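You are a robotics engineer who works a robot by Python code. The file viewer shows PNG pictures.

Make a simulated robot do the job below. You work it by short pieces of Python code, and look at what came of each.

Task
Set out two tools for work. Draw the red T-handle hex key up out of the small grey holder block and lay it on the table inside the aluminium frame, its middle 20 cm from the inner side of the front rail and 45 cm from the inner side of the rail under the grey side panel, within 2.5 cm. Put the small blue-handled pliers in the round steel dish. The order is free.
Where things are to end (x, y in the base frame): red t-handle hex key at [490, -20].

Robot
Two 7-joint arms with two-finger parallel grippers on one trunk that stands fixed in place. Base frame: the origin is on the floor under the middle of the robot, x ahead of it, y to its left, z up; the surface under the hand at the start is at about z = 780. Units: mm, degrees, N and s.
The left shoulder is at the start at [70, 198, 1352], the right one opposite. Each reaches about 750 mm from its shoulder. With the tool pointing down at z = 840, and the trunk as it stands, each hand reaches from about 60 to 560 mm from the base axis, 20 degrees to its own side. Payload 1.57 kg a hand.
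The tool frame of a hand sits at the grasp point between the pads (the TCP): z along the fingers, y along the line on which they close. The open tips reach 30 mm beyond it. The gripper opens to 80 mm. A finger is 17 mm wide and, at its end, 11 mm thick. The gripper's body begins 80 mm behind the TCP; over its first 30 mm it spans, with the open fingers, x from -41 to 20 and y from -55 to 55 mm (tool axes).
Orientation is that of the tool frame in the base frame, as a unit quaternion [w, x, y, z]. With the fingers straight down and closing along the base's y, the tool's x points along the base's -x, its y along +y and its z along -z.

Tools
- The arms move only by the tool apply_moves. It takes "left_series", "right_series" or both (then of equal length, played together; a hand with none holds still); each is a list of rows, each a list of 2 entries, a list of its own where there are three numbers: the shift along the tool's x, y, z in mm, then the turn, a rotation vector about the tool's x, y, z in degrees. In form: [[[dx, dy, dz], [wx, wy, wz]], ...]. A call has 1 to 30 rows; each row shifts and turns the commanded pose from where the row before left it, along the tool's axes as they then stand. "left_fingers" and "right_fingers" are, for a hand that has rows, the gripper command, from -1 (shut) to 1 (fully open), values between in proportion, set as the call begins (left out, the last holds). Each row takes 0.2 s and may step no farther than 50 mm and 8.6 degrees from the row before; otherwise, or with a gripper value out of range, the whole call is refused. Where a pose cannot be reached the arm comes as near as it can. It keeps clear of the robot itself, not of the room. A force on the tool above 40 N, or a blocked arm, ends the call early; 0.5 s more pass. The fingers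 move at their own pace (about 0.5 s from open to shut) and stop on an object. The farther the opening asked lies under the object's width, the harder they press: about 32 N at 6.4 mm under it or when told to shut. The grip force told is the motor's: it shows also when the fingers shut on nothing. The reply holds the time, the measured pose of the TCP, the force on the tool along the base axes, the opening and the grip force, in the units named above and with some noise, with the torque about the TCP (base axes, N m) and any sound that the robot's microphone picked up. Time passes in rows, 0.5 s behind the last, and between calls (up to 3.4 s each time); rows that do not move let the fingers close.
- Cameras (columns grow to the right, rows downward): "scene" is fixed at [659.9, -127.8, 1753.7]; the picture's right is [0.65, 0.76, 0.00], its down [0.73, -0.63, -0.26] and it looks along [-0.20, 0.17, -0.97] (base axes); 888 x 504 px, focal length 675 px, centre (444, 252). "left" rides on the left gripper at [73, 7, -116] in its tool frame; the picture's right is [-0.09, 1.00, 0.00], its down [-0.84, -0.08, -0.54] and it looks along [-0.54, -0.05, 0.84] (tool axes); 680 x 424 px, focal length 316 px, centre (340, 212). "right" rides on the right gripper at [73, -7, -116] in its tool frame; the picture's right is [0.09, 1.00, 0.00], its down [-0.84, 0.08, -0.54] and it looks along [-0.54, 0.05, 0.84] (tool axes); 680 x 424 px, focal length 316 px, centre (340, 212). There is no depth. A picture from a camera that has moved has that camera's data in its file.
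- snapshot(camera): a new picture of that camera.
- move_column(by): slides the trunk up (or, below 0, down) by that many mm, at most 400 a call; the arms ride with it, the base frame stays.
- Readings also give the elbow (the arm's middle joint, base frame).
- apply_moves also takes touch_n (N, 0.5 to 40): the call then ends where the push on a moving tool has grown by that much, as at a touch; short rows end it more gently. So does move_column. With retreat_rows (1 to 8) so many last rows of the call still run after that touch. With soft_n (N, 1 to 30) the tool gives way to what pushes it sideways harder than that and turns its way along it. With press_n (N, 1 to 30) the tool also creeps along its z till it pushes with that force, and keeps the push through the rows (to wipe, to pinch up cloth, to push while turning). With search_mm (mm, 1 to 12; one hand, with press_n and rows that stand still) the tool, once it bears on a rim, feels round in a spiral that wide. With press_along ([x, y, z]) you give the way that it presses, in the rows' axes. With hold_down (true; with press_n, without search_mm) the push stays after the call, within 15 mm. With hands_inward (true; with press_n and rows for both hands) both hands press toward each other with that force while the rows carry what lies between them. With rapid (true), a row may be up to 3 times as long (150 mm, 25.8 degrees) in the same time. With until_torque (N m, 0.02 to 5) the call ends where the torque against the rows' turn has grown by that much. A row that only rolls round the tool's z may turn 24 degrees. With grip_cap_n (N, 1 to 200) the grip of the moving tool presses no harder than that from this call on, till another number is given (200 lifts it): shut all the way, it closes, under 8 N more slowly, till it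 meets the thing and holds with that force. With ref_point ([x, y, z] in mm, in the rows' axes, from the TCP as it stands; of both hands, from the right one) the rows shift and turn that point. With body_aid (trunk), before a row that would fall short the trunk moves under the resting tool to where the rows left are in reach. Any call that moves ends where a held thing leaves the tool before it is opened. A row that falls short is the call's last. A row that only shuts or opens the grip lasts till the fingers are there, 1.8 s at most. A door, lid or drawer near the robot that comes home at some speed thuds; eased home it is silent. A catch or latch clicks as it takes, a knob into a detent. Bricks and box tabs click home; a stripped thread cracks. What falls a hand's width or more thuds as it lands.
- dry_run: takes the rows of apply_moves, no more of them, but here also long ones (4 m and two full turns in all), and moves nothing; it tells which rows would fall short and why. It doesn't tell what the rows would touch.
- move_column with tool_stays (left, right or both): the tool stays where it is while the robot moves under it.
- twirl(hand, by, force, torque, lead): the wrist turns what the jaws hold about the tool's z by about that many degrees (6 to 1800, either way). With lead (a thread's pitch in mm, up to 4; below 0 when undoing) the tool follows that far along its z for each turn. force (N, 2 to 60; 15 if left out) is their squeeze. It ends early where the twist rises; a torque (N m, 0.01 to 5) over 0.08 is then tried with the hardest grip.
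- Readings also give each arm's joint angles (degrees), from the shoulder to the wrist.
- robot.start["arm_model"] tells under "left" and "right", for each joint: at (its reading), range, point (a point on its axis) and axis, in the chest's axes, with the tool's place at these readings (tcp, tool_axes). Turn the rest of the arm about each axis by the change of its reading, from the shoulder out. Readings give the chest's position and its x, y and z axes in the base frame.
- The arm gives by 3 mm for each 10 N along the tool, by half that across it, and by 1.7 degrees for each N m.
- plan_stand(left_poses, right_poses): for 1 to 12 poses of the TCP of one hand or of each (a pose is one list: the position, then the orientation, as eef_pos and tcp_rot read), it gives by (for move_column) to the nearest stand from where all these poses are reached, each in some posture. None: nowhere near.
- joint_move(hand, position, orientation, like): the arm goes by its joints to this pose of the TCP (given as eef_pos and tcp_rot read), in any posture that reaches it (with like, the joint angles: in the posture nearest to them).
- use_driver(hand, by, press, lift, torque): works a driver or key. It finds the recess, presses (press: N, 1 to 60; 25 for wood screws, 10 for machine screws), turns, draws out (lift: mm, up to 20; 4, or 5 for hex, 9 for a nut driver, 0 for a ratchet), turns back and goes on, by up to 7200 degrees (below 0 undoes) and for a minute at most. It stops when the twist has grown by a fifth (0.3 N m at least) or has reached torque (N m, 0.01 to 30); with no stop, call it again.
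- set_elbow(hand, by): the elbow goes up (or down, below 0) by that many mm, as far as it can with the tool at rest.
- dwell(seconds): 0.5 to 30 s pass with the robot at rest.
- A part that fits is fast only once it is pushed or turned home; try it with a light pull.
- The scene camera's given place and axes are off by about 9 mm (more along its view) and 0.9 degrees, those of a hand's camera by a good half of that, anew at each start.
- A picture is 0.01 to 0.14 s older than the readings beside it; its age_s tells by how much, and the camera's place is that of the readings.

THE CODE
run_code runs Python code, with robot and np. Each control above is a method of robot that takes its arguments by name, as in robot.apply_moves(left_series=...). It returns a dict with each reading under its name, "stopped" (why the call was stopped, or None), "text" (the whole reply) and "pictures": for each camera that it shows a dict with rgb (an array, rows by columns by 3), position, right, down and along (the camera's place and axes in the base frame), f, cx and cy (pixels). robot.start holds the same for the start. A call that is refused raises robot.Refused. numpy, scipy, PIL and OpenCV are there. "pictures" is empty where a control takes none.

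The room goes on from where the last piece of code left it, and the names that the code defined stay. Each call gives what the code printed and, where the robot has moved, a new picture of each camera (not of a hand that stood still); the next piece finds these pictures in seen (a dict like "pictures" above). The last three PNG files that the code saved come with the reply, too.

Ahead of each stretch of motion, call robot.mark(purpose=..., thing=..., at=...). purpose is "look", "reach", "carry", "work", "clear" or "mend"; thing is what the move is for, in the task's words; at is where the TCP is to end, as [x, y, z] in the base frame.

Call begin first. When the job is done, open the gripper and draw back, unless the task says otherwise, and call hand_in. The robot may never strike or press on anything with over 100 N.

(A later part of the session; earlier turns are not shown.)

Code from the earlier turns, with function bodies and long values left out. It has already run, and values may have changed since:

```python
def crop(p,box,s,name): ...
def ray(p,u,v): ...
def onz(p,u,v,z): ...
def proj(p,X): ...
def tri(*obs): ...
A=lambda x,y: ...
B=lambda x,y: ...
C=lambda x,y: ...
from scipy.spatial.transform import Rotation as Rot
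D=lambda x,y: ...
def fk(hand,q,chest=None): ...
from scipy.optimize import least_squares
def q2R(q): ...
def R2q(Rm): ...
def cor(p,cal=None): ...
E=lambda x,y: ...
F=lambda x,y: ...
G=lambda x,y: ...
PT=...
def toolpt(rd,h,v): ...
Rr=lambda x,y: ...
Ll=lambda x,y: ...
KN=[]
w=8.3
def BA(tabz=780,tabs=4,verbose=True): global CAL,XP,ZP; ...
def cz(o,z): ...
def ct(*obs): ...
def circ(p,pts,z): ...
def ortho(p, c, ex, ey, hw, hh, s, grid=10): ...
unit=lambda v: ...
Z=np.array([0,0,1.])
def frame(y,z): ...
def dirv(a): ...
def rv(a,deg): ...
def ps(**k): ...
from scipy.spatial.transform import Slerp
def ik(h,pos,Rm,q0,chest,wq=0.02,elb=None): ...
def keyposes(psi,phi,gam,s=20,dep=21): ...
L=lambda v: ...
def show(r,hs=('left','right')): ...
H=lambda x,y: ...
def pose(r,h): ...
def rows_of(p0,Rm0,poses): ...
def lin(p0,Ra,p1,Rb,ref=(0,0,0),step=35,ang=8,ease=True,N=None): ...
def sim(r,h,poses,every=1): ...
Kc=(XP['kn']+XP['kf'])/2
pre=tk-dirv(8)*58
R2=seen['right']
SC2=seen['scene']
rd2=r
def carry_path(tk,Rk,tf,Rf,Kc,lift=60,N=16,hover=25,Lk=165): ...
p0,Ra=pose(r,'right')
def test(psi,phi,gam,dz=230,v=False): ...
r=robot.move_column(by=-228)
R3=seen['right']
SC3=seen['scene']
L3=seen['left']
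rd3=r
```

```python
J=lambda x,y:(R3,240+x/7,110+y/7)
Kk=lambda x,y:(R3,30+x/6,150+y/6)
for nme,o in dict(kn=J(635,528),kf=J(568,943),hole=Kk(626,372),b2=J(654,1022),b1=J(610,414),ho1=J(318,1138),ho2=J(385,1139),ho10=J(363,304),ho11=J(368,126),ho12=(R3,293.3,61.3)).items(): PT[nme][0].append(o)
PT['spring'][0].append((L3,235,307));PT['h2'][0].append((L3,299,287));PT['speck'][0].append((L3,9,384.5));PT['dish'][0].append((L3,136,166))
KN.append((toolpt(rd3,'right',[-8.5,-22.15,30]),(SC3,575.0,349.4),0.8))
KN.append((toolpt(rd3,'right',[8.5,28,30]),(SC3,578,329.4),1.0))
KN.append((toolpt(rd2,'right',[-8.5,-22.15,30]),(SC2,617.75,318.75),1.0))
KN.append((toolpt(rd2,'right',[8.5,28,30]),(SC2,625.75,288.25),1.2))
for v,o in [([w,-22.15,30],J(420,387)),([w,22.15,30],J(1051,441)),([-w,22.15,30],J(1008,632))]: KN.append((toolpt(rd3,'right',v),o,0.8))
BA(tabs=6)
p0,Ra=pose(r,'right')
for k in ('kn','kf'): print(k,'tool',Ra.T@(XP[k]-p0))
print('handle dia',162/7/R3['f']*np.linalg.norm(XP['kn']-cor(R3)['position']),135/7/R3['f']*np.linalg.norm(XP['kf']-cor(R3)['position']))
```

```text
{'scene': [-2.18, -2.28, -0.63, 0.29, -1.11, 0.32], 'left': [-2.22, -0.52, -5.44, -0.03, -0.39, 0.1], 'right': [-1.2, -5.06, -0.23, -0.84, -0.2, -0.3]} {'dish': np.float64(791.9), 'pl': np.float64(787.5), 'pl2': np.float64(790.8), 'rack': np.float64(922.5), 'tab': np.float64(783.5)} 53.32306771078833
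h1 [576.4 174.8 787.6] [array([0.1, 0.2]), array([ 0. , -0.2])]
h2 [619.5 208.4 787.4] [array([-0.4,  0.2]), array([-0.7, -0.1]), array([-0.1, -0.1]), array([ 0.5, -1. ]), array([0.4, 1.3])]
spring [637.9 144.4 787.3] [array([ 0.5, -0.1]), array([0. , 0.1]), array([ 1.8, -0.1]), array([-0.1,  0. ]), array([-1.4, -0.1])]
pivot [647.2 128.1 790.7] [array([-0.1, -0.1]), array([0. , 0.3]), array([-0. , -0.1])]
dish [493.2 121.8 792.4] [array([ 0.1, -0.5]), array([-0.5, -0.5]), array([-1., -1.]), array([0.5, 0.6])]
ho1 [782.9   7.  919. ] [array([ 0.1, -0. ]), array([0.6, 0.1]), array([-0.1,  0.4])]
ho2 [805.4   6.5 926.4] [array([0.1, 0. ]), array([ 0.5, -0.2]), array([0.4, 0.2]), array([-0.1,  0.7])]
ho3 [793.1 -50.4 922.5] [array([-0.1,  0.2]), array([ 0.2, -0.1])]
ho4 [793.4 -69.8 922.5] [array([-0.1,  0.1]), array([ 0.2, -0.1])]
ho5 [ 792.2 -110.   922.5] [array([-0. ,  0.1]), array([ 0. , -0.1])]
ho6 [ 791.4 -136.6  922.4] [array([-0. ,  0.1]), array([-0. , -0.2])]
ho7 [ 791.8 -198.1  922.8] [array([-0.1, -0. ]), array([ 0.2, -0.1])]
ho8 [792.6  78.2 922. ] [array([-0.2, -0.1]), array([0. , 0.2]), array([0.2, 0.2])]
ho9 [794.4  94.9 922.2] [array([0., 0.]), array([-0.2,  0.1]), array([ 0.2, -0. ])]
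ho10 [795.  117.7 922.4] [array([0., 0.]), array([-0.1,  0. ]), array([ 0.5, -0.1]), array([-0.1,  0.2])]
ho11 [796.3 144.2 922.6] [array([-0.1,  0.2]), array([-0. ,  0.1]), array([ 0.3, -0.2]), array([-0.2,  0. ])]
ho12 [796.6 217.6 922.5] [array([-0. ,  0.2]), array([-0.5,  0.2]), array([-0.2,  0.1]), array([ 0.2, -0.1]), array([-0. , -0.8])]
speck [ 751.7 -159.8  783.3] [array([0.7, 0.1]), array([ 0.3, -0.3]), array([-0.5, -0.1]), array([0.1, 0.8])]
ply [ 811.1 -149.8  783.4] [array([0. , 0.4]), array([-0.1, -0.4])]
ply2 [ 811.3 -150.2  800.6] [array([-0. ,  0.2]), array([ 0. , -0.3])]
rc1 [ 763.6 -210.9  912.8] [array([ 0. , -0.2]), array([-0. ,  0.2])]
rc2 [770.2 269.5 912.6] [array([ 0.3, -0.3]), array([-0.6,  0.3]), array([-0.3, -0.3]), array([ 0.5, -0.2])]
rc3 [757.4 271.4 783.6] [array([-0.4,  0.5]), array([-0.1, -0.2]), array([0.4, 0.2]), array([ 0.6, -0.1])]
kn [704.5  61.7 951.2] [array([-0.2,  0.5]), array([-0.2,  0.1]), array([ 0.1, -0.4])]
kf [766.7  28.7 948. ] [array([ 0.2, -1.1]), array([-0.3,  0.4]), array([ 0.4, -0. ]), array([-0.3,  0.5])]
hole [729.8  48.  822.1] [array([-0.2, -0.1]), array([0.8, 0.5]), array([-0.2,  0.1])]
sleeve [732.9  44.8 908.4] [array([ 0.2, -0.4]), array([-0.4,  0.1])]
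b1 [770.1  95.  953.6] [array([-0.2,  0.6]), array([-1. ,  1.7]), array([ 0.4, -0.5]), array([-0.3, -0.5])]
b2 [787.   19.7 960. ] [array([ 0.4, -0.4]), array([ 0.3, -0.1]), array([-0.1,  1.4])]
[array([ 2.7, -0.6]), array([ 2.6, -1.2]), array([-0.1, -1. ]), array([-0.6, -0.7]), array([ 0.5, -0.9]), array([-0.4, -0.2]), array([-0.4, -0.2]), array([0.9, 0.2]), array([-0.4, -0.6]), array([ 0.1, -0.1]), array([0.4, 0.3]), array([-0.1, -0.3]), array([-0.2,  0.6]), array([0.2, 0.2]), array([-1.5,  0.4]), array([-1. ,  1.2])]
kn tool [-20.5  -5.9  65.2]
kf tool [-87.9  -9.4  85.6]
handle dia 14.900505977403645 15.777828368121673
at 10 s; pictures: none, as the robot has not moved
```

```python
Kc=(XP['kn']+XP['kf'])/2;h3=unit(XP['kn']-XP['kf']);u3=Kc-XP['hole'];u3=unit(u3-h3*(u3@h3));n3=np.cross(h3,u3)
KF=np.array([n3,h3,u3]).T
Rk=KF@rv([0,1,0],-6)@frame(Z,dirv(-16))
tk=Kc+h3*19-Rk[:,2]*22.5+Z*0.8
print(tk,Rk[:,2]*100)
p0,Ra=pose(r,'right');path=lin(p0,Ra,tk,Rk,N=6);rw=rows_of(p0,Ra,path)
print(robot.dry_run(right_series=rw)['text'])
robot.mark(purpose='reach',thing='red T-handle hex key',at=L(tk))
r=robot.apply_moves(right_series=rw);show(r)
p0,Ra=pose(r,'right');print(p0-tk,np.degrees(Rot.from_matrix(Rk.T@Ra).as_rotvec()))
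```

```text
[703.2  38.  949.3] [69.5 71.3  8.6]
every row is in reach
stopped None chest [2.2, 1.0, 1123.8]
left [496.3, 260.2, 860.8] [-0.001, 0.0, 1.0, -0.002] [0.3, 0.8, 0.6] [0.06, 0.03, 0.01] 80.0 0.0 [48.4, 46.5, -45.5, 98.8, 64.0, -104.3, 37.9] [221.8, 364.2, 1014.3]
right [702.8, 39.3, 946.9] [0.253, 0.277, 0.614, 0.694] [-1.4, 0.0, 0.4] [0.03, 0.02, -0.01] 44.3 0.1 [44.6, -10.4, -2.2, 53.9, 81.1, -37.6, 12.1] [262.4, -152.8, 970.3]
["right joints allow a turn about the tool's z of: [160.0, -180.0]", 'stops so far: 1']
[-0.4  1.3 -2.4] [-0.3 -0.   0.2]
at 12 s; pictures: scene, right
```

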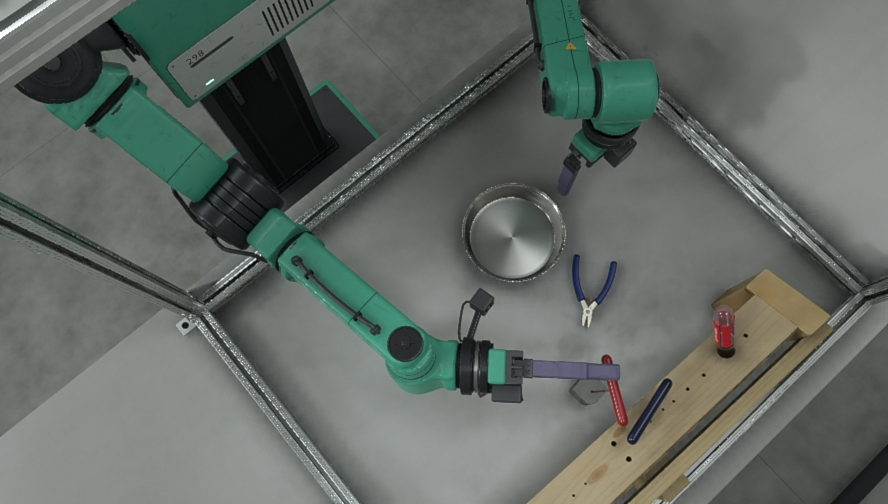

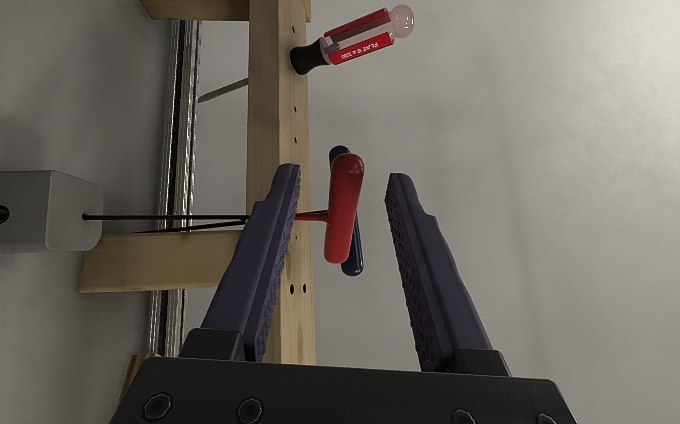

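```python
R4=seen['right'];R4['cam']='right';SC4=seen['scene'];SC4['cam']='scene';rd4=r
crop(R4,(260,120,420,280),7,'a.png');crop(SC4,(555,335,685,455),8,'b.png')
for k in ('kn','kf'): print(k,(proj(cor(R4),XP[k])-[260,120])*7,Ra.T@(XP[k]-p0))
```

```text
kn [617.1 356.6] [14.6  1.6 17.5]
kf [531.3 943.4] [-53.1   1.7  37. ]
at 12 s; pictures: a.png, b.png
```

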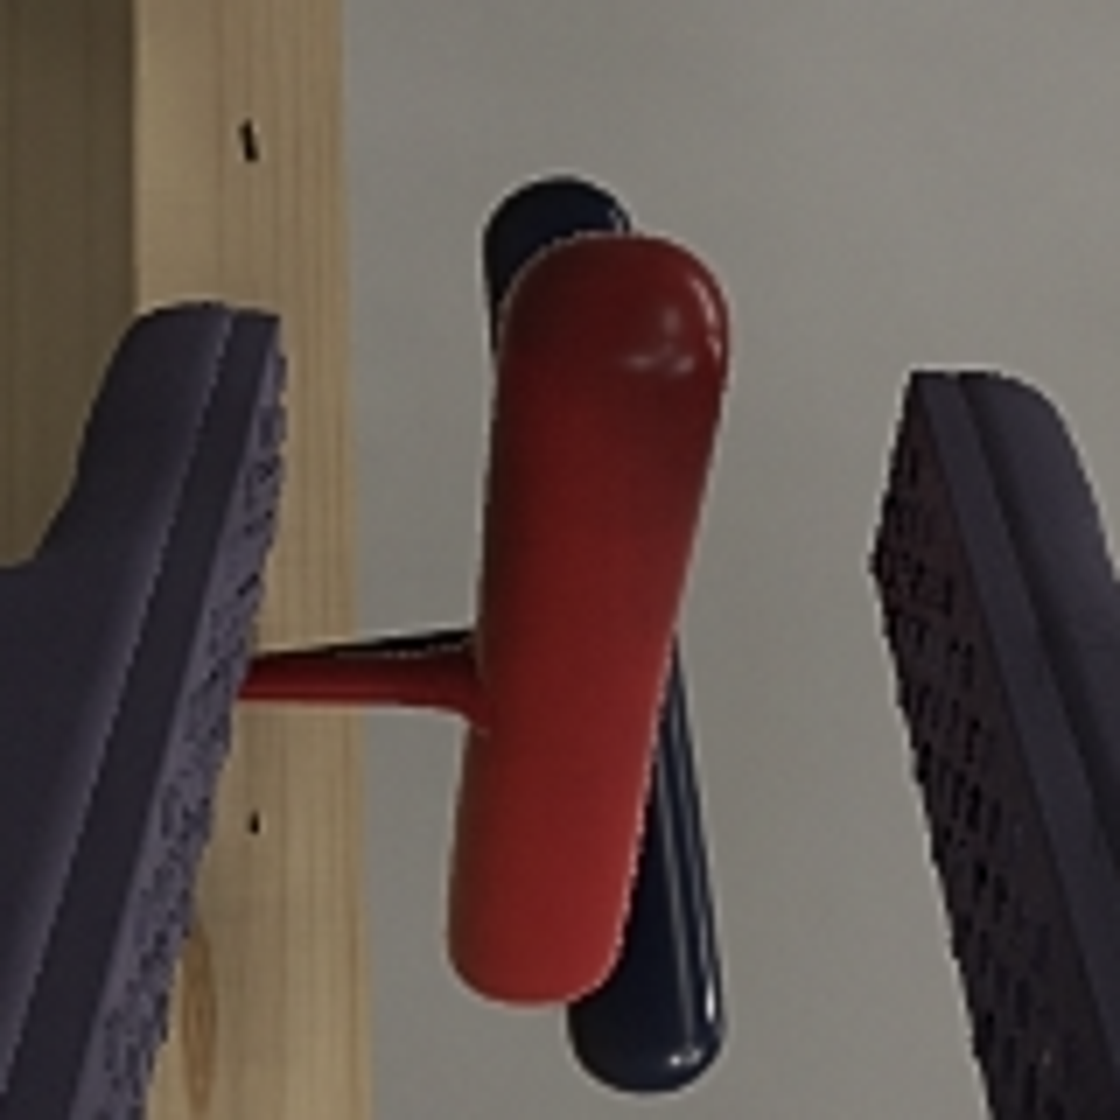

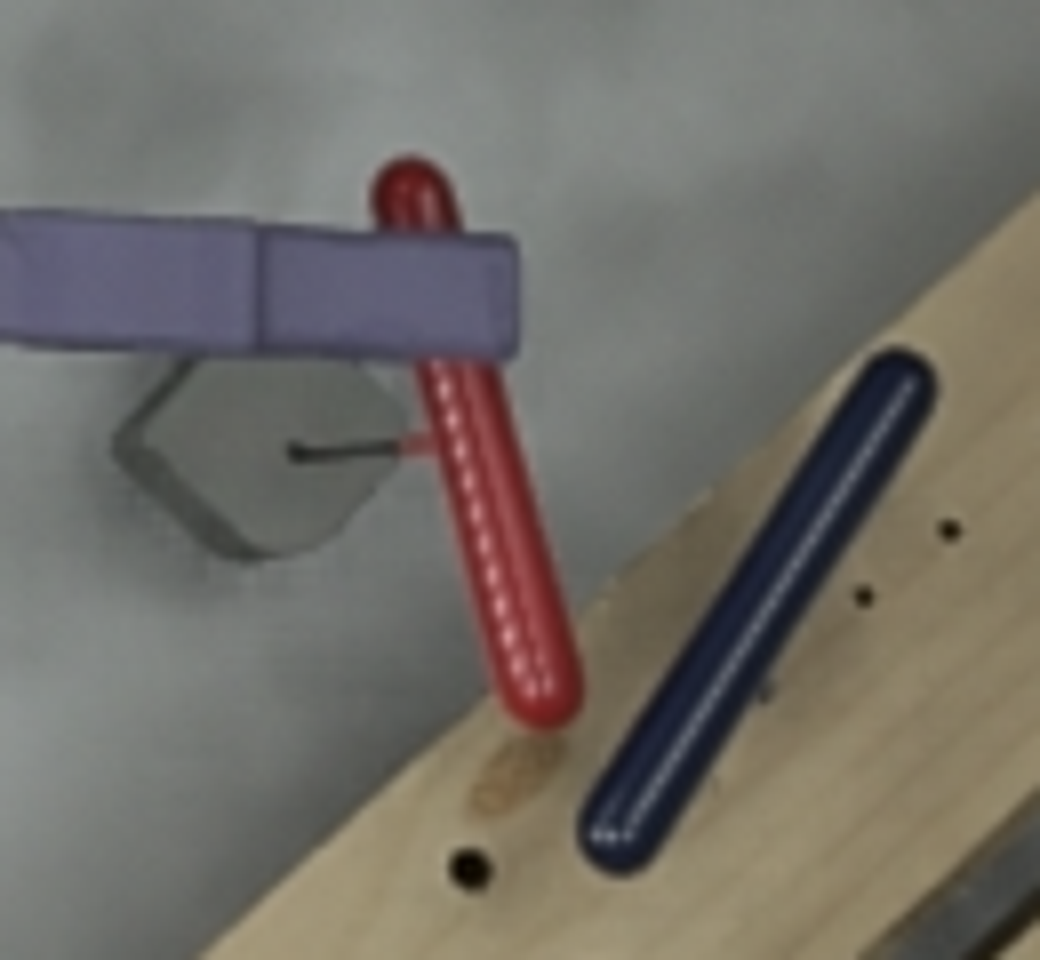

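```python
ZR=[[0,0,0],[0,0,0]]
robot.mark(purpose='reach',thing='red T-handle hex key',at=L(p0+Ra[:,1]*2.2))
r=robot.apply_moves(right_series=[[[0,2.2,0],[0,0,0]],ZR,ZR,ZR,ZR],right_fingers=-1,grip_cap_n=28);show(r,['right'])
if r['stopped'] is None and 10<r['right_width']<17 and np.linalg.norm(r['right_contact_force'])<12:
    pg,Rg=pose(r,'right');rdg=r
    robot.mark(purpose='work',thing='red T-handle hex key',at=L(pg+u3*60))
    r=robot.apply_moves(right_series=[[L(Rg.T@u3*s),[0,0,0]] for s in (4,8,10,12,14,12)]);show(r,['right'])
```

```text
stopped None chest [3.5, -0.3, 1123.4]
right [704.0, 39.0, 950.0] [0.251, 0.278, 0.616, 0.693] [0.2, 0.1, 0.4] [0.02, -0.08, -0.03] 13.9 25.8 [44.5, -10.3, -2.7, 54.6, 80.2, -37.5, 13.5] [262.4, -152.8, 970.3]
["right joints allow a turn about the tool's z of: [160.0, -180.0]", 'stops so far: 1']
stopped None chest [3.4, -0.3, 1123.4]
right [706.9, 38.0, 1010.9] [0.251, 0.278, 0.617, 0.692] [-0.1, 0.2, -0.4] [0.02, 0.01, 0.0] 13.9 25.2 [45.0, -10.1, -6.7, 65.0, 67.3, -37.2, 32.5] [264.8, -154.5, 971.2]
["right joints allow a turn about the tool's z of: [80.0, -210.0]", 'stops so far: 1']
at 15 s; pictures: scene, right
```

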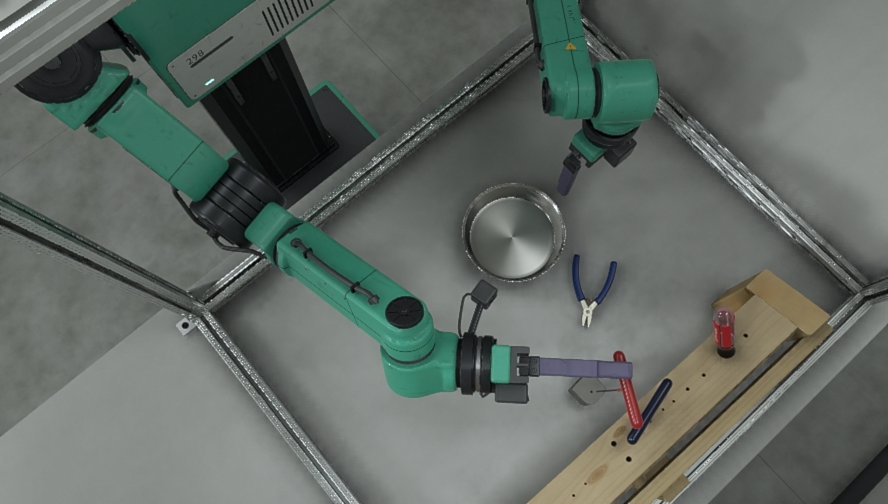

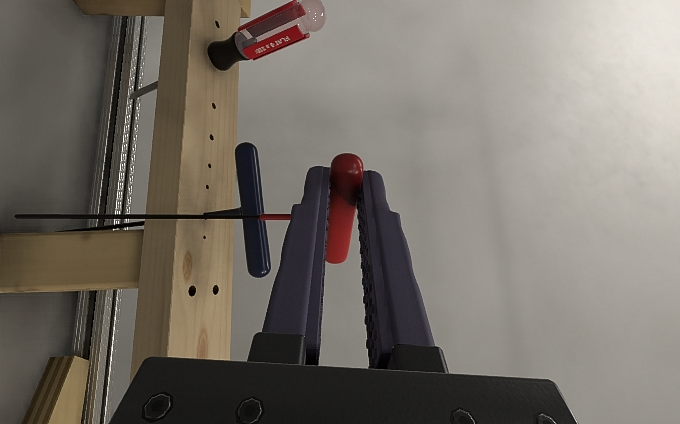

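```python
R5=seen['right'];R5['cam']='right';SC5=seen['scene'];SC5['cam']='scene';rd5=r
crop(R5,(0,140,400,290),3,'a.png');crop(SC5,(555,335,685,455),8,'b.png')
p0,Ra=pose(r,'right')
kc_t=np.array([-19.3,0,27.3]);u_t=Rk.T@u3;h_t=Rk.T@h3;print(u_t*100,h_t*100)
for Lk in (155,160,165): print(Lk,proj(cor(R5),p0+Ra@(kc_t-u_t*Lk)),(proj(cor(SC5),p0+Ra@(kc_t-u_t*Lk))-[555,335])*8)
for s in (35.2,-35.2): print(proj(cor(R5),p0+Ra@(kc_t+h_t*s)),(proj(cor(SC5),p0+Ra@(kc_t+h_t*s))-[555,335])*8)
```

```text
[ 2.9 99.5 10. ] [ 96.1  -0.  -27.6]
155 [ 22.4 219.4] [345.7 453.8]
160 [ 10.9 219.5] [339.  454.3]
165 [ -0.7 219.5] [332.5 454.8]
[346.8 170.5] [521.9 176.5]
[335.  254.1] [670.4 696.9]
at 15 s; pictures: a.png, b.png
```

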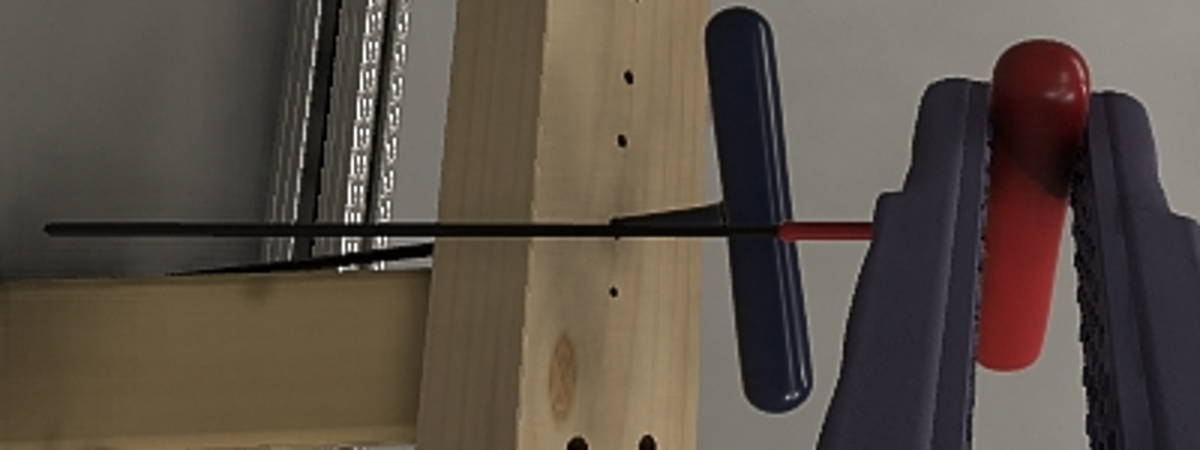

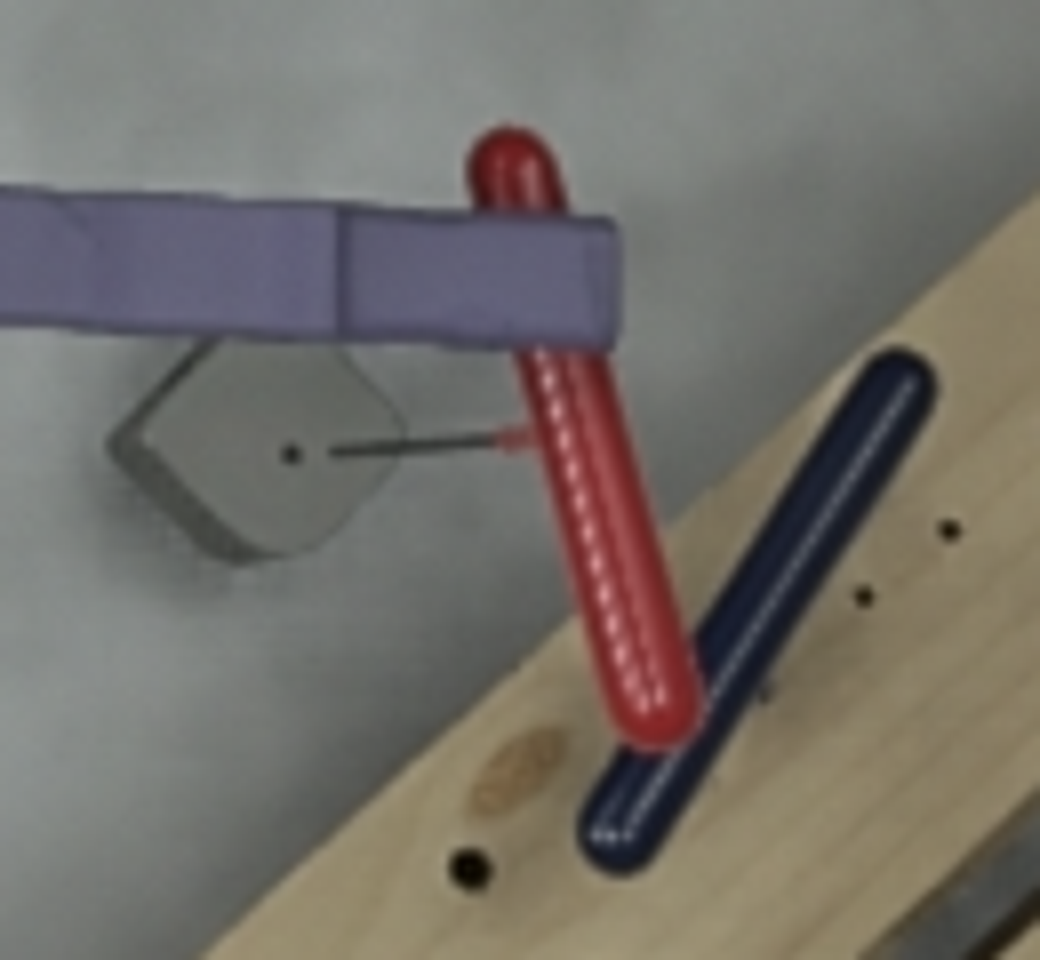

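```python
gam=17;TAB=783
uf=unit(dirv(gam)+Z*np.tan(np.radians(2.5)));hf=dirv(gam+90);KFf=np.array([np.cross(hf,uf),hf,uf]).T
Rf=KFf@KF.T@Rk
Kf=np.array([490,-20,TAB+11.5])+dirv(gam)*71
tf=Kf-Rf@kc_t
low=min((tf+Rf@np.array([x,y,30]))[2] for x in (-8.5,8.5) for y in (-14,14));print(tf,'lowest finger corner',low)
K0=p0+Ra@kc_t;sl=Slerp([0,1],Rot.from_matrix([Ra,Rf]));Lk=159
tz0=(K0-Ra@u_t*Lk)[2];tz1=(Kf-uf*Lk)[2]+16
wv=np.array([.35,.7]+[1]*11+[.9,.7,.5,.3]);path=[]
for t in np.clip(np.cumsum(wv)/wv.sum(),0,1):
    Rm=sl(t).as_matrix();K=K0+(Kf-K0)*t;K[2]=tz0+(tz1-tz0)*t+(Rm@u_t)[2]*Lk
    path.append((K-Rm@kc_t,Rm))
rw=rows_of(p0,Ra,path);print(np.linalg.norm(np.array(rw),axis=2).max(0))
print([p+Rm@(kc_t-u_t*Lk) for p,Rm in path[:6]])
dr=robot.dry_run(right_series=rows_of(p0,Ra,path+[(tf-Z*5,Rf)]))['text'];print(dr)
if dr.startswith('every'):
    robot.mark(purpose='carry',thing='red T-handle hex key',at=L(tf))
    r=robot.apply_moves(right_series=rw);show(r)
```

```text
[547.3  24.8 815.2] lowest finger corner 782.285219820867
[21.1  6.6]
[array([723.7,  42.5, 851.7]), array([705.8,  33.1, 849.3]), array([680.1,  20.2, 845.9]), array([654.2,   8.1, 842.5]), array([628.5,  -3. , 839.1]), array([603.1, -13.1, 835.7])]
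every row is in reach
stopped None chest [4.2, 0.8, 1122.9]
left [495.4, 259.9, 861.9] [-0.001, 0.0, 1.0, -0.002] [0.7, -0.1, 0.2] [-0.01, 0.02, 0.0] 80.0 0.0 [48.3, 46.6, -45.5, 98.9, 64.0, -104.3, 37.9] [222.4, 366.9, 1012.2]
right [546.6, 24.6, 829.9] [0.16, 0.596, 0.786, -0.022] [-0.7, 0.9, -0.4] [0.02, -0.02, 0.01] 13.8 25.3 [53.0, -15.6, -53.4, 53.3, 14.6, -99.7, 123.5] [266.9, -111.3, 995.1]
["right joints allow a turn about the tool's z of: [30.0, -310.0]", 'stops so far: 1']
at 18 s; pictures: scene, right
```

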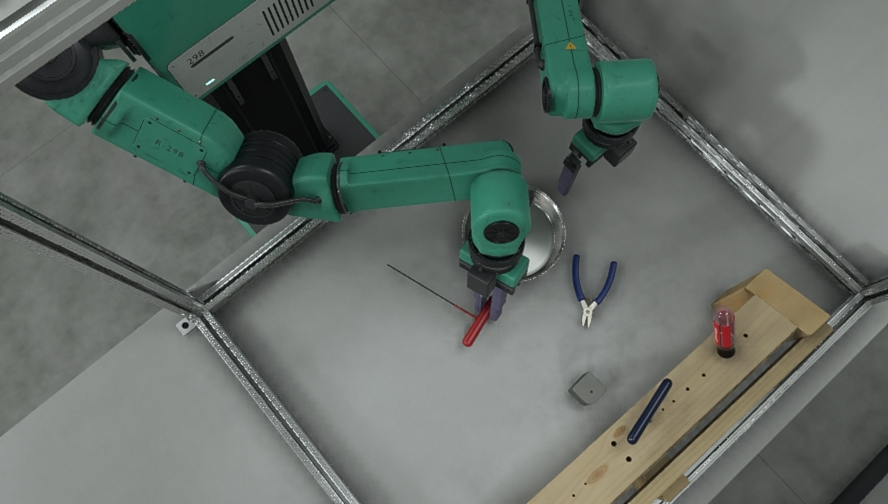

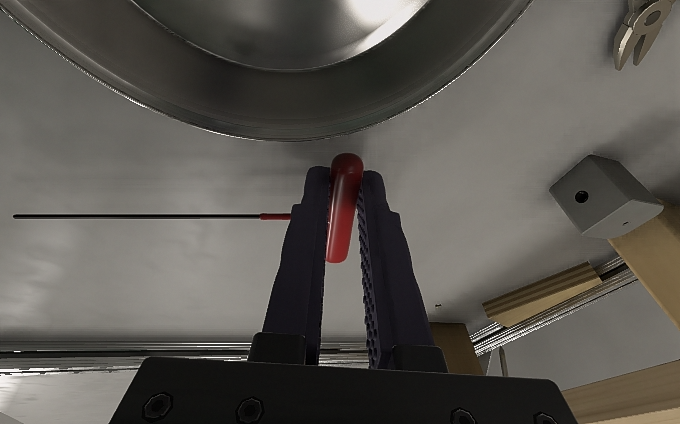

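```python
R6=seen['right'];R6['cam']='right';rd6=r
p0,Ra=pose(r,'right')
robot.mark(purpose='carry',thing='red T-handle hex key',at=L(tf))
r=robot.apply_moves(right_series=[[L(Ra.T@-Z*s),[0,0,0]] for s in (5,4,3,2,2,2,2,2)],touch_n=2.5);show(r,['right'])
p0,Ra=pose(r,'right');print('lowest corner',min((p0+Ra@np.array([x,y,30]))[2] for x in (-8.5,8.5) for y in (-14,14)),'handle',p0+Ra@kc_t,'tip',p0+Ra@(kc_t-u_t*159))
```

```text
stopped stopped in row 7 (right hand): the force on the tool changed by as much as was asked; the commanded pose now lies on the row's line, as far along as the tool got chest [4.2, 0.7, 1122.9]
right [546.4, 24.2, 814.0] [0.159, 0.596, 0.787, -0.022] [-0.2, 0.3, -0.3] [0.0, 0.0, 0.01] 14.0 24.6 [52.1, -15.9, -54.1, 51.0, 14.3, -96.9, 123.7] [267.7, -104.5, 992.8]
["right joints allow a turn about the tool's z of: [20.0, -310.0]", 'stops so far: 1', "stopped in row 7 (right hand): the force on the tool changed by as much as was asked; the commanded pose now lies on the row's line, as far along as the tool got"]
lowest corner 781.0281751387015 handle [557.1   0.1 793.4] tip [405.3 -46.2 785.4]
at 20 s; pictures: scene, right
```

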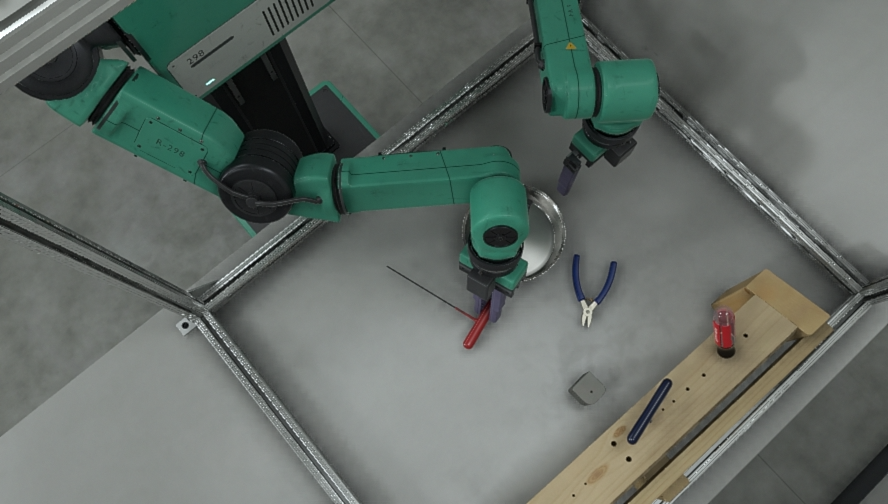

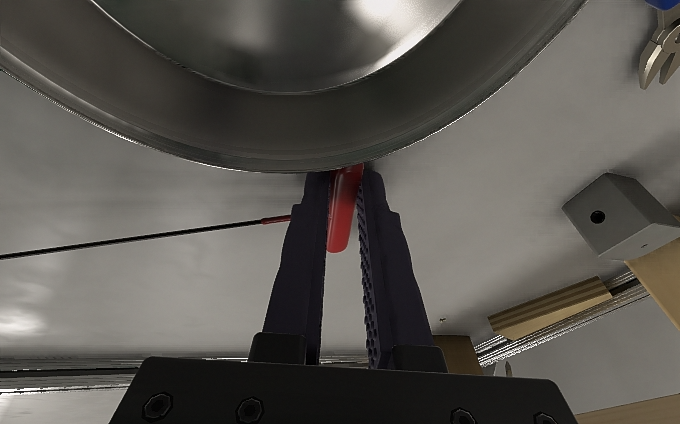

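```python
R7=seen['right'];R7['cam']='right';SC7=seen['scene'];SC7['cam']='scene';rd7=r
def snap(c):
    s=robot.snapshot(camera=c);p=s['pictures'][c];p['cam']=c;return p
Rb=snap('right');Sb=snap('scene')
print(R7['age_s'],SC7['age_s'])
crop(Rb,(0,100,450,330),3,'a.png');crop(Sb,(370,240,540,370),8,'b.png');crop(R6,(0,100,450,330),3,'c.png')
for v in (kc_t-u_t*159,kc_t,kc_t-h_t*35.2): print((proj(cor(Sb),p0+Ra@v)-[370,240])*8)
```

```text
0.083 0.091
[145.3 214.8]
[877.9 657.8]
[774.7 824. ]
at 20 s; pictures: a.png, b.png, c.png
```

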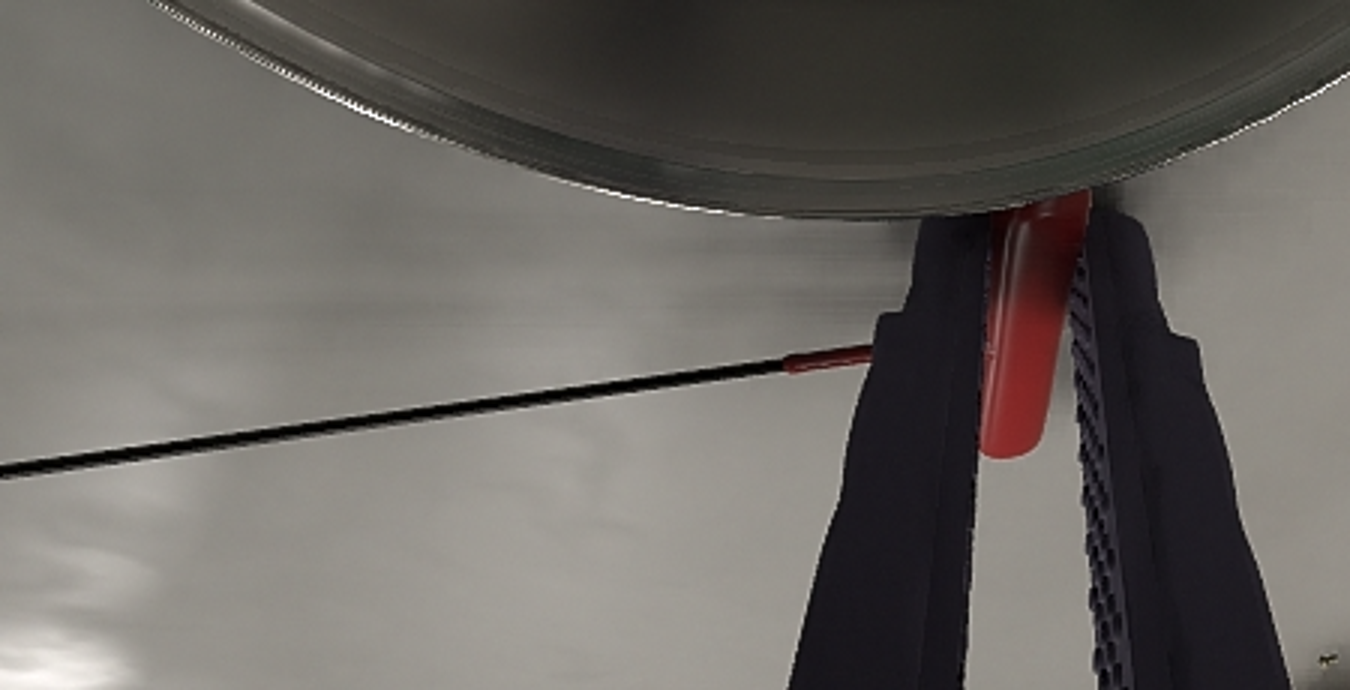

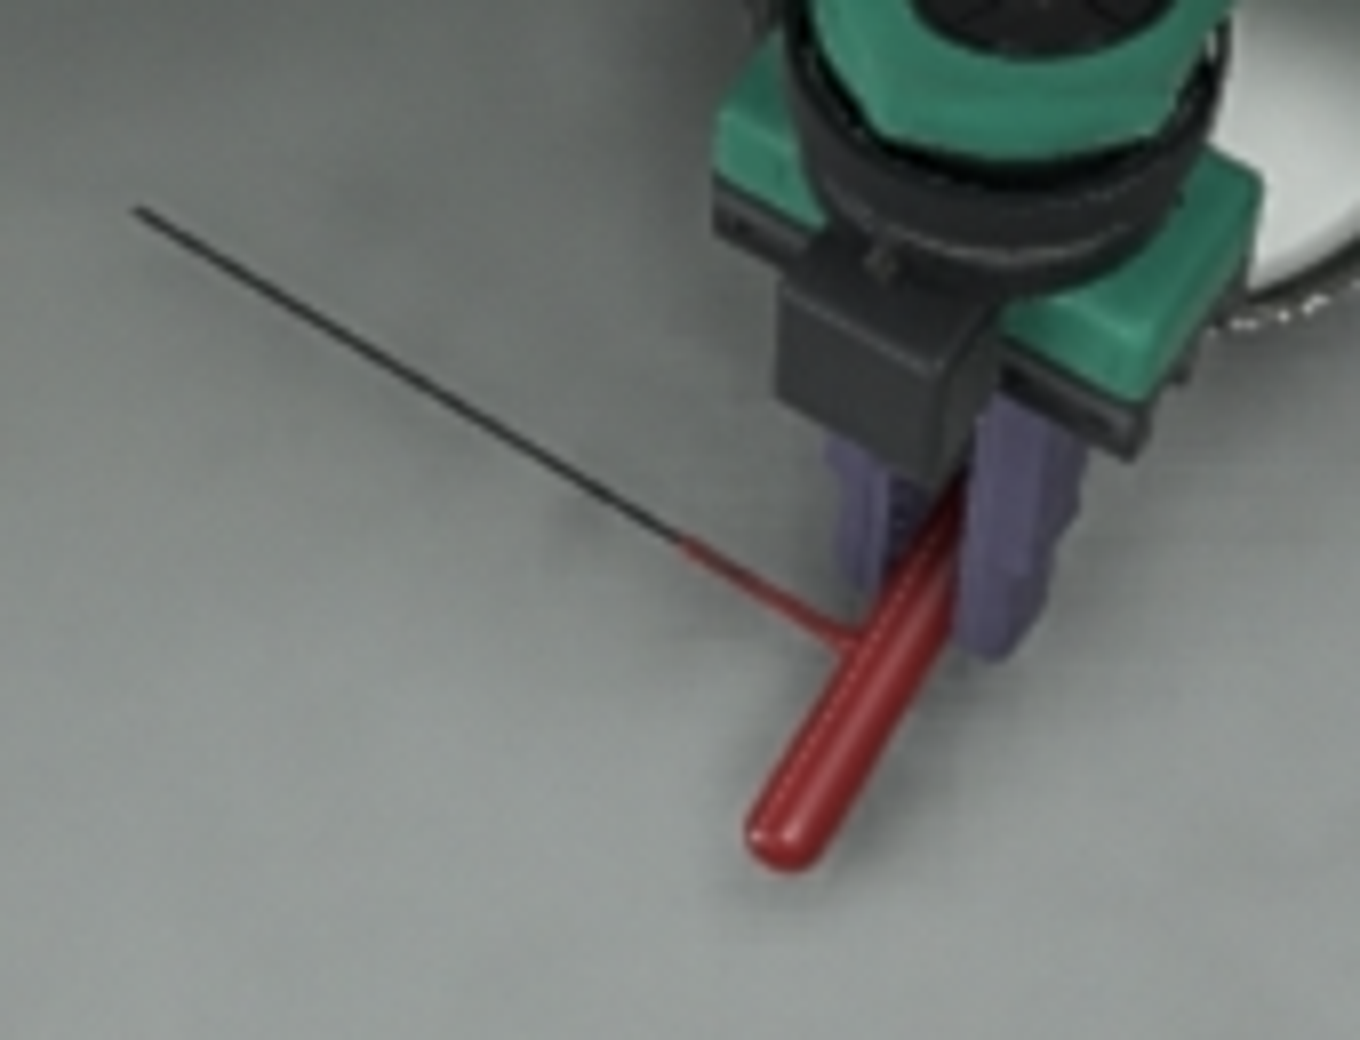

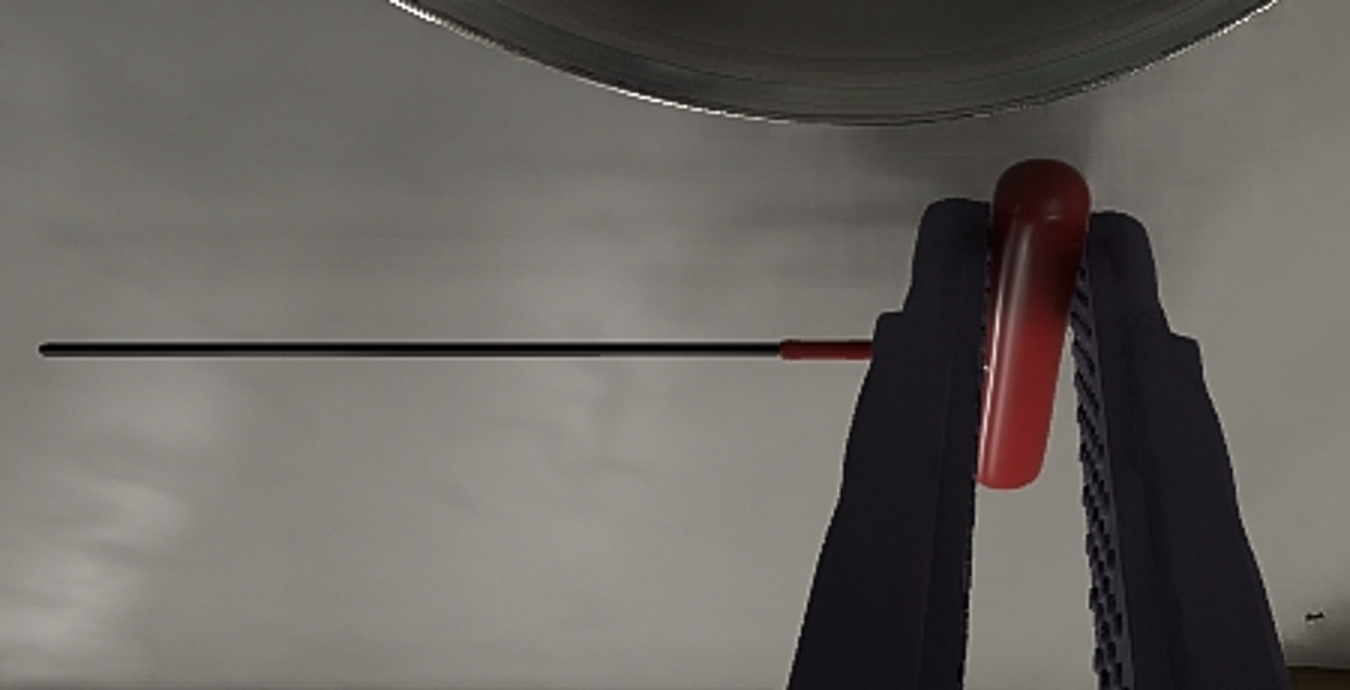

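```python
def fitkey(rd,pts,lines):
    p0,Ra=pose(rd,'right');M0=Ra@np.array([np.cross(h_t,u_t),h_t,u_t]).T;c0=p0+Ra@kc_t
    def W(x,v): return c0+x[:3]+Rot.from_rotvec(np.radians(x[3:6])).as_matrix()@M0@np.array(v,float)
    def res(x):
        o=[x[:3]/5]
        for v,(p,a,b) in pts: o.append(proj(cor(p),W(x,v))-[a,b])
        for p,a,b in lines:
            A1=proj(cor(p),W(x,[0,0,0]));A2=proj(cor(p),W(x,[0,0,-159]));d=unit(A2-A1);e=np.array([a,b])-A1;o.append([d[0]*e[1]-d[1]*e[0]])
        return np.concatenate(o)
    s=least_squares(res,np.zeros(6));print(s.x,s.fun)
    print('tip',W(s.x,[0,0,-159]),'ctr',W(s.x,[0,0,0]),'far',W(s.x,[0,-35.2,0]),'near',W(s.x,[0,35.2,0]))
s8=lambda x,y:(Sb,370+x/8,240+y/8);h3c=lambda p,x,y:(p,x/3,100+y/3)
fitkey(rd7,[([0,0,-159],s8(135,209)),([0,0,-44],s8(683,543)),([0,-35.2,0],s8(786,832)),([0,0,-44],h3c(Rb,787,364)),([0,-35.2,0],h3c(Rb,1011,432))],[h3c(Rb,0,472)])
fitkey(rd6,[([0,0,-159],h3c(R6,41,350)),([0,0,-44],h3c(R6,781,349)),([0,-35.2,0],h3c(R6,1008,461)),([0,35.2,0],h3c(R6,1042,208))],[])
# where is the dish, seen from the hand now and before
for p,pp in ((R6,[(0,0),(130,100),(290,141),(425,100),(530,10)]),(Rb,[(50,100),(170,156),(290,172.5),(450,135),(580,12)])):
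    print([circ(p,pp[1:],z) for z in (820,825,830)])
```

```text
[ 3.9  1.  -4.3 -0.   9.7  0.8] [ 0.8  0.2 -0.9  1.5  0.4  0.5  0.4  1.1  1.3 -1.6  0.3  0.2 -0.1  0. ]
tip [410.7 -47.5 806.7] ctr [561.    1.1 789.2] far [571.7 -32.4 787.6] near [550.4  34.6 790.8]
[ 2.2 -0.2 -1.2 -1.   0.2 -0.8] [ 0.4 -0.  -0.2  0.5  0.1 -1.7  0.9 -0.8 -0.4  1.5 -0.6]
tip [406.9 -43.8 801.2] ctr [559.5   0.3 808.2] far [569.3 -33.5 809. ] near [549.8  34.1 807.5]
[(array([493.1, 124.8]), np.float64(77.3)), (array([493.2, 124.6]), np.float64(73.2)), (array([493.3, 124.4]), np.float64(69.1))]
[(array([499.9, 117. ]), np.float64(72.7)), (array([499.7, 117.2]), np.float64(68.1)), (array([499.5, 117.4]), np.float64(63.5))]
at 20 s; pictures: none, as the robot has not moved
```

```python
p0,Ra=pose(rd7,'right');r=rd7
def retreat(pp,yawy,lean):
    Rp_=frame(dirv(yawy),dirv(0)*np.sin(np.radians(lean))-Z*np.cos(np.radians(lean)))
    a=[(p0+Z*z,Ra) for z in (1.5,2,2,10,28)]
    return a+lin(a[-1][0],Ra,np.array(pp,float),Rp_,N=5,ease=False)
for pp,yy,ln in (((570,-40,880),17,15),((585,-50,880),17,15),((585,-40,880),40,18)):
    path=retreat(pp,yy,ln);print(pp,yy,ln);sim(r,'right',path,every=9);pe,Re=path[-1];print('cam',pe+Re@[90,-7,-125],'wrist',pe-210*Re[:,2])
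    print(robot.dry_run(right_series=rows_of(p0,Ra,path))['text'])
```

```text
(570, -40, 880) 17 15
0 [546.4  24.2 815.5] [ 52.2 -16.  -54.   51.2  14.4 -97.5 123.6] 0.0 [ 265.1 -108.   992.9]
9 [570. -40. 880.] [  49.1   -2.3  -39.4   75.7   19.9 -103.7  112.4] 0.0 [ 272.5 -170.8  976.5]
cam [505.   43.7 992. ] wrist [ 515.6  -40.  1082.8]
every row is in reach
(585, -50, 880) 17 15
0 [546.4  24.2 815.5] [ 52.2 -16.  -54.   51.2  14.4 -97.5 123.6] 0.0 [ 265.1 -108.   992.9]
9 [585. -50. 880.] [  51.7   -1.9  -39.    71.1   21.2 -101.4  110.6] 0.0 [ 279.2 -172.7  985.9]
cam [520.   33.7 992. ] wrist [ 530.6  -50.  1082.8]
every row is in reach
(585, -40, 880) 40 18
0 [546.4  24.2 815.5] [ 52.2 -16.  -54.   51.2  14.4 -97.5 123.6] 0.0 [ 265.1 -108.   992.9]
9 [585. -40. 880.] [ 52.    1.3 -44.9  74.8  24.4 -98.7  91.6] 0.0 [ 279.6 -184.7  984.8]
cam [484.8  22.9 978.9] wrist [ 520.1  -40.  1079.7]
every row is in reach
at 20 s; pictures: scene
```

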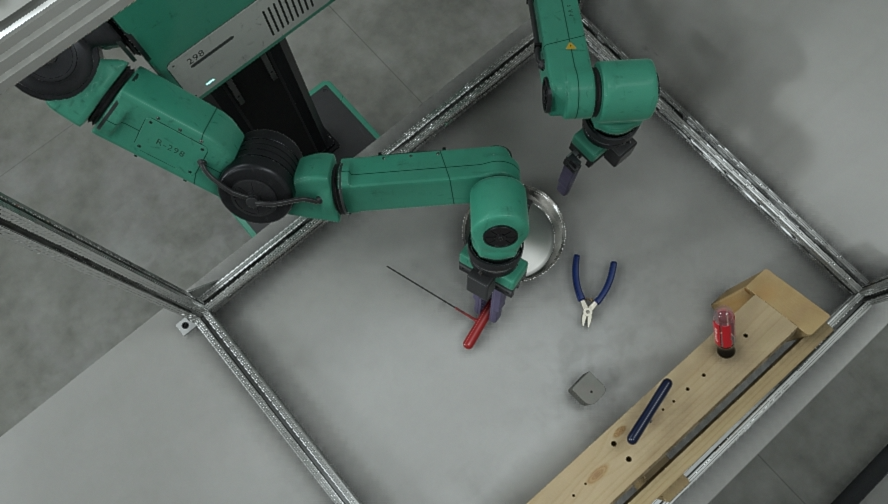

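```python
path=retreat((585,-45,880),17,15);rw=rows_of(p0,Ra,path)
robot.mark(purpose='clear',thing='red T-handle hex key',at=[585,-45,880])
r=robot.apply_moves(right_series=rw,right_fingers=-0.15);show(r)
```

```text
stopped None chest [4.2, 0.6, 1123.5]
left [495.3, 259.5, 861.9] [-0.001, 0.0, 1.0, -0.002] [-0.4, 0.6, 0.2] [-0.02, 0.0, -0.03] 80.0 0.0 [48.3, 46.6, -45.4, 98.9, 64.1, -104.3, 37.9] [222.4, 366.9, 1012.2]
right [585.8, -43.2, 879.0] [0.104, 0.587, 0.799, 0.075] [-0.1, -0.4, -0.2] [0.01, 0.02, 0.02] 34.0 0.0 [53.2, -1.1, -41.8, 70.3, 24.1, -100.4, 112.8] [280.7, -176.2, 994.0]
["right joints allow a turn about the tool's z of: [70.0, -300.0]", 'stops so far: 1']
at 23 s; pictures: scene, right
```

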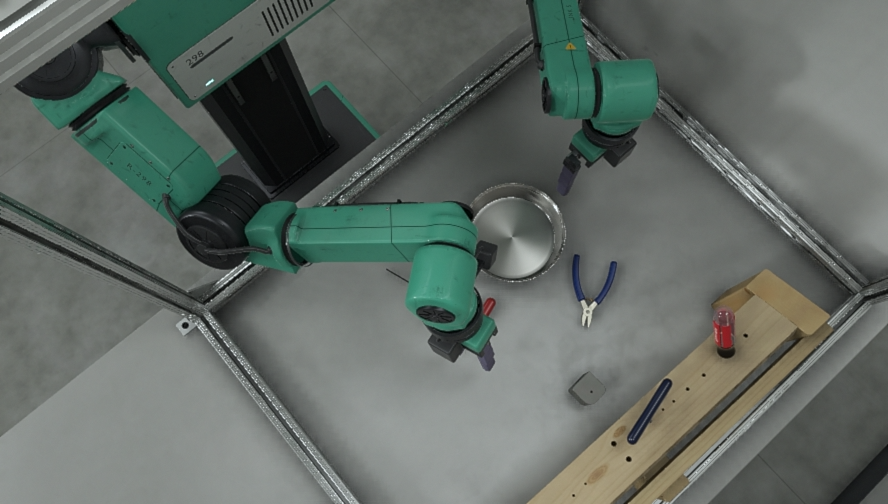

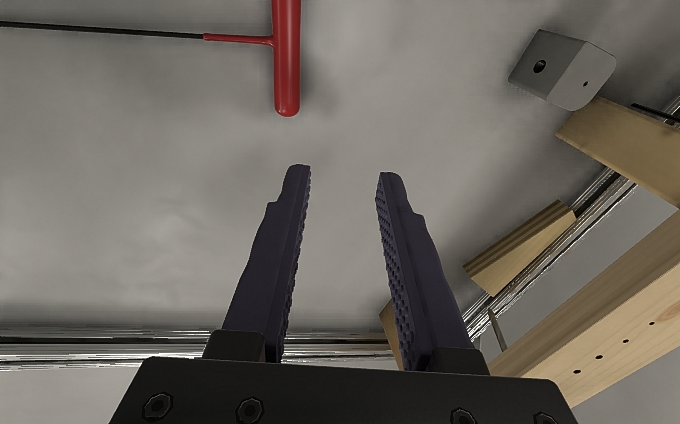

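```python
R8=seen['right'];R8['cam']='right';SC8=seen['scene'];SC8['cam']='scene'
tip=cz((SC8,386,269),783);hc=cz((R8,286.5,41),789);top=hc+unit(hc-tip)*7.5;print('tip',tip,'handle',hc,'middle',(tip+top)/2)
ax=XP['pivot']-(XP['h1']+XP['h2'])/2;ax[2]=0;ax=unit(ax);lat=np.cross(Z,ax)
t=np.radians(12);Rp=frame(lat,ax*np.sin(t)-Z*np.cos(t))
gp=np.array([*(XP['pivot']-ax*33)[:2],785]);tp=gp-Rp[:,2]*30
hov=tp+Z*48
p0,Ra=pose(r,'left');path=lin(p0,Ra,hov,Rp)
path=[(p+Z*10*np.sin(np.pi*(i+1)/len(path)),Rm) for i,(p,Rm) in enumerate(path)]
sim(r,'left',path+[(tp,Rp)])
print(robot.dry_run(left_series=rows_of(p0,Ra,path+[(tp-Z*4,Rp)]))['text'])
```

```text
tip [405.  -50.6 783. ] handle [555.6   1.1 789. ] middle [483.8 -23.6 786.1]
0 [504.4 252.3 865.8] [  49.9   45.1  -46.2   97.2   64.  -104.    34.2] 0.0 [ 228.4  361.  1015.9]
1 [522.7 238.  869.1] [  53.    41.8  -48.1   93.2   63.2 -102.4   26.6] 0.0 [ 241.2  349.3 1018.3]
2 [541.  223.6 871.3] [  56.    38.5  -50.    88.6   62.7 -100.4   18.6] 0.0 [ 253.3  336.9 1021.7]
3 [559.2 209.3 872.1] [ 58.8  35.  -51.8  83.4  62.4 -98.   10.3] 0.0 [ 265.   323.4 1025.9]
4 [577.5 195.  871.4] [ 61.5  31.2 -53.6  77.2  62.4 -95.2   1.6] 0.0 [ 276.2  308.4 1031. ]
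5 [595.8 180.6 869.3] [ 64.4  27.  -55.3  69.9  62.8 -92.1  -7.8] 0.0 [ 287.2  291.1 1037.3]
6 [614.  166.3 866.1] [ 67.5  22.  -57.1  60.6  63.7 -88.6 -18.1] 0.0 [ 298.2  269.9 1045.8]
7 [623.2 159.1 862.3] [ 69.2  18.9 -58.   54.7  64.3 -86.5 -23.9] 0.0 [ 303.6  256.7 1051. ]
8 [623.2 159.1 814.3] [ 66.2  16.4 -59.9  48.7  63.5 -80.1 -26.7] 0.0 [ 301.4  245.7 1037.1]
every row is in reach
at 23 s; pictures: scene
```

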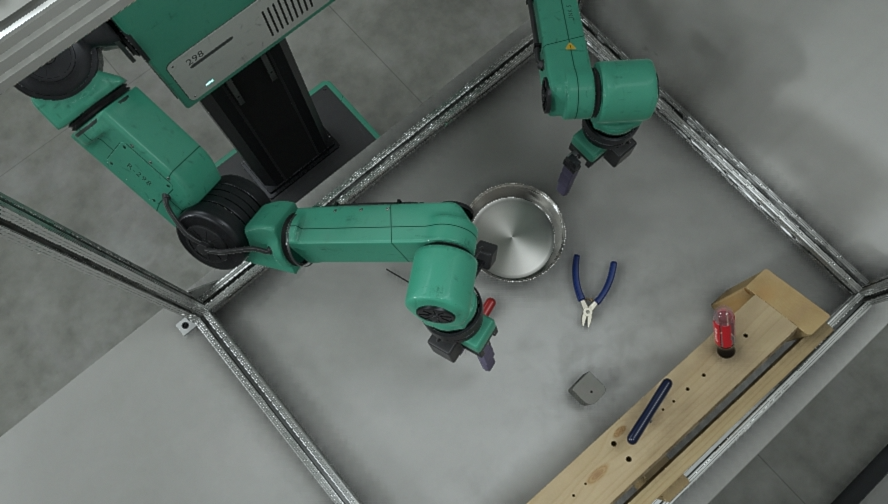

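```python
robot.mark(purpose='reach',thing='small blue-handled pliers',at=L(tp))
r=robot.apply_moves(left_series=rows_of(p0,Ra,path),left_fingers=0.75);show(r)
L9=r['pictures']['left'];L9['cam']='left';rd9=r
ortho(L9,[*XP['pivot'][:2],787],ax,lat,100,70,6).save('a.png')
```

```text
stopped None chest [4.6, 0.4, 1123.5]
left [621.9, 160.2, 862.2] [0.094, 0.439, 0.892, -0.045] [-0.3, 0.1, -0.2] [-0.01, -0.01, 0.03] 70.1 0.0 [68.7, 18.9, -57.3, 55.6, 63.4, -87.0, -23.6] [304.6, 254.9, 1050.3]
right [586.0, -43.4, 879.1] [0.105, 0.587, 0.799, 0.075] [-0.4, 0.0, -0.6] [-0.02, 0.0, -0.02] 34.0 0.1 [53.3, -1.2, -41.9, 70.3, 23.9, -100.5, 112.8] [280.7, -176.2, 994.0]
["left joints allow a turn about the tool's z of: [150.0, -210.0]", 'stops so far: 1']
Traceback (most recent call last):
  File "code30", line 4, in <module>
    L9=r['pictures']['left'];L9['cam']='left';rd9=r
       ~~~~~~~~~~~~~^^^^^^^^
KeyError: 'left'
at 25 s; pictures: scene, left
```

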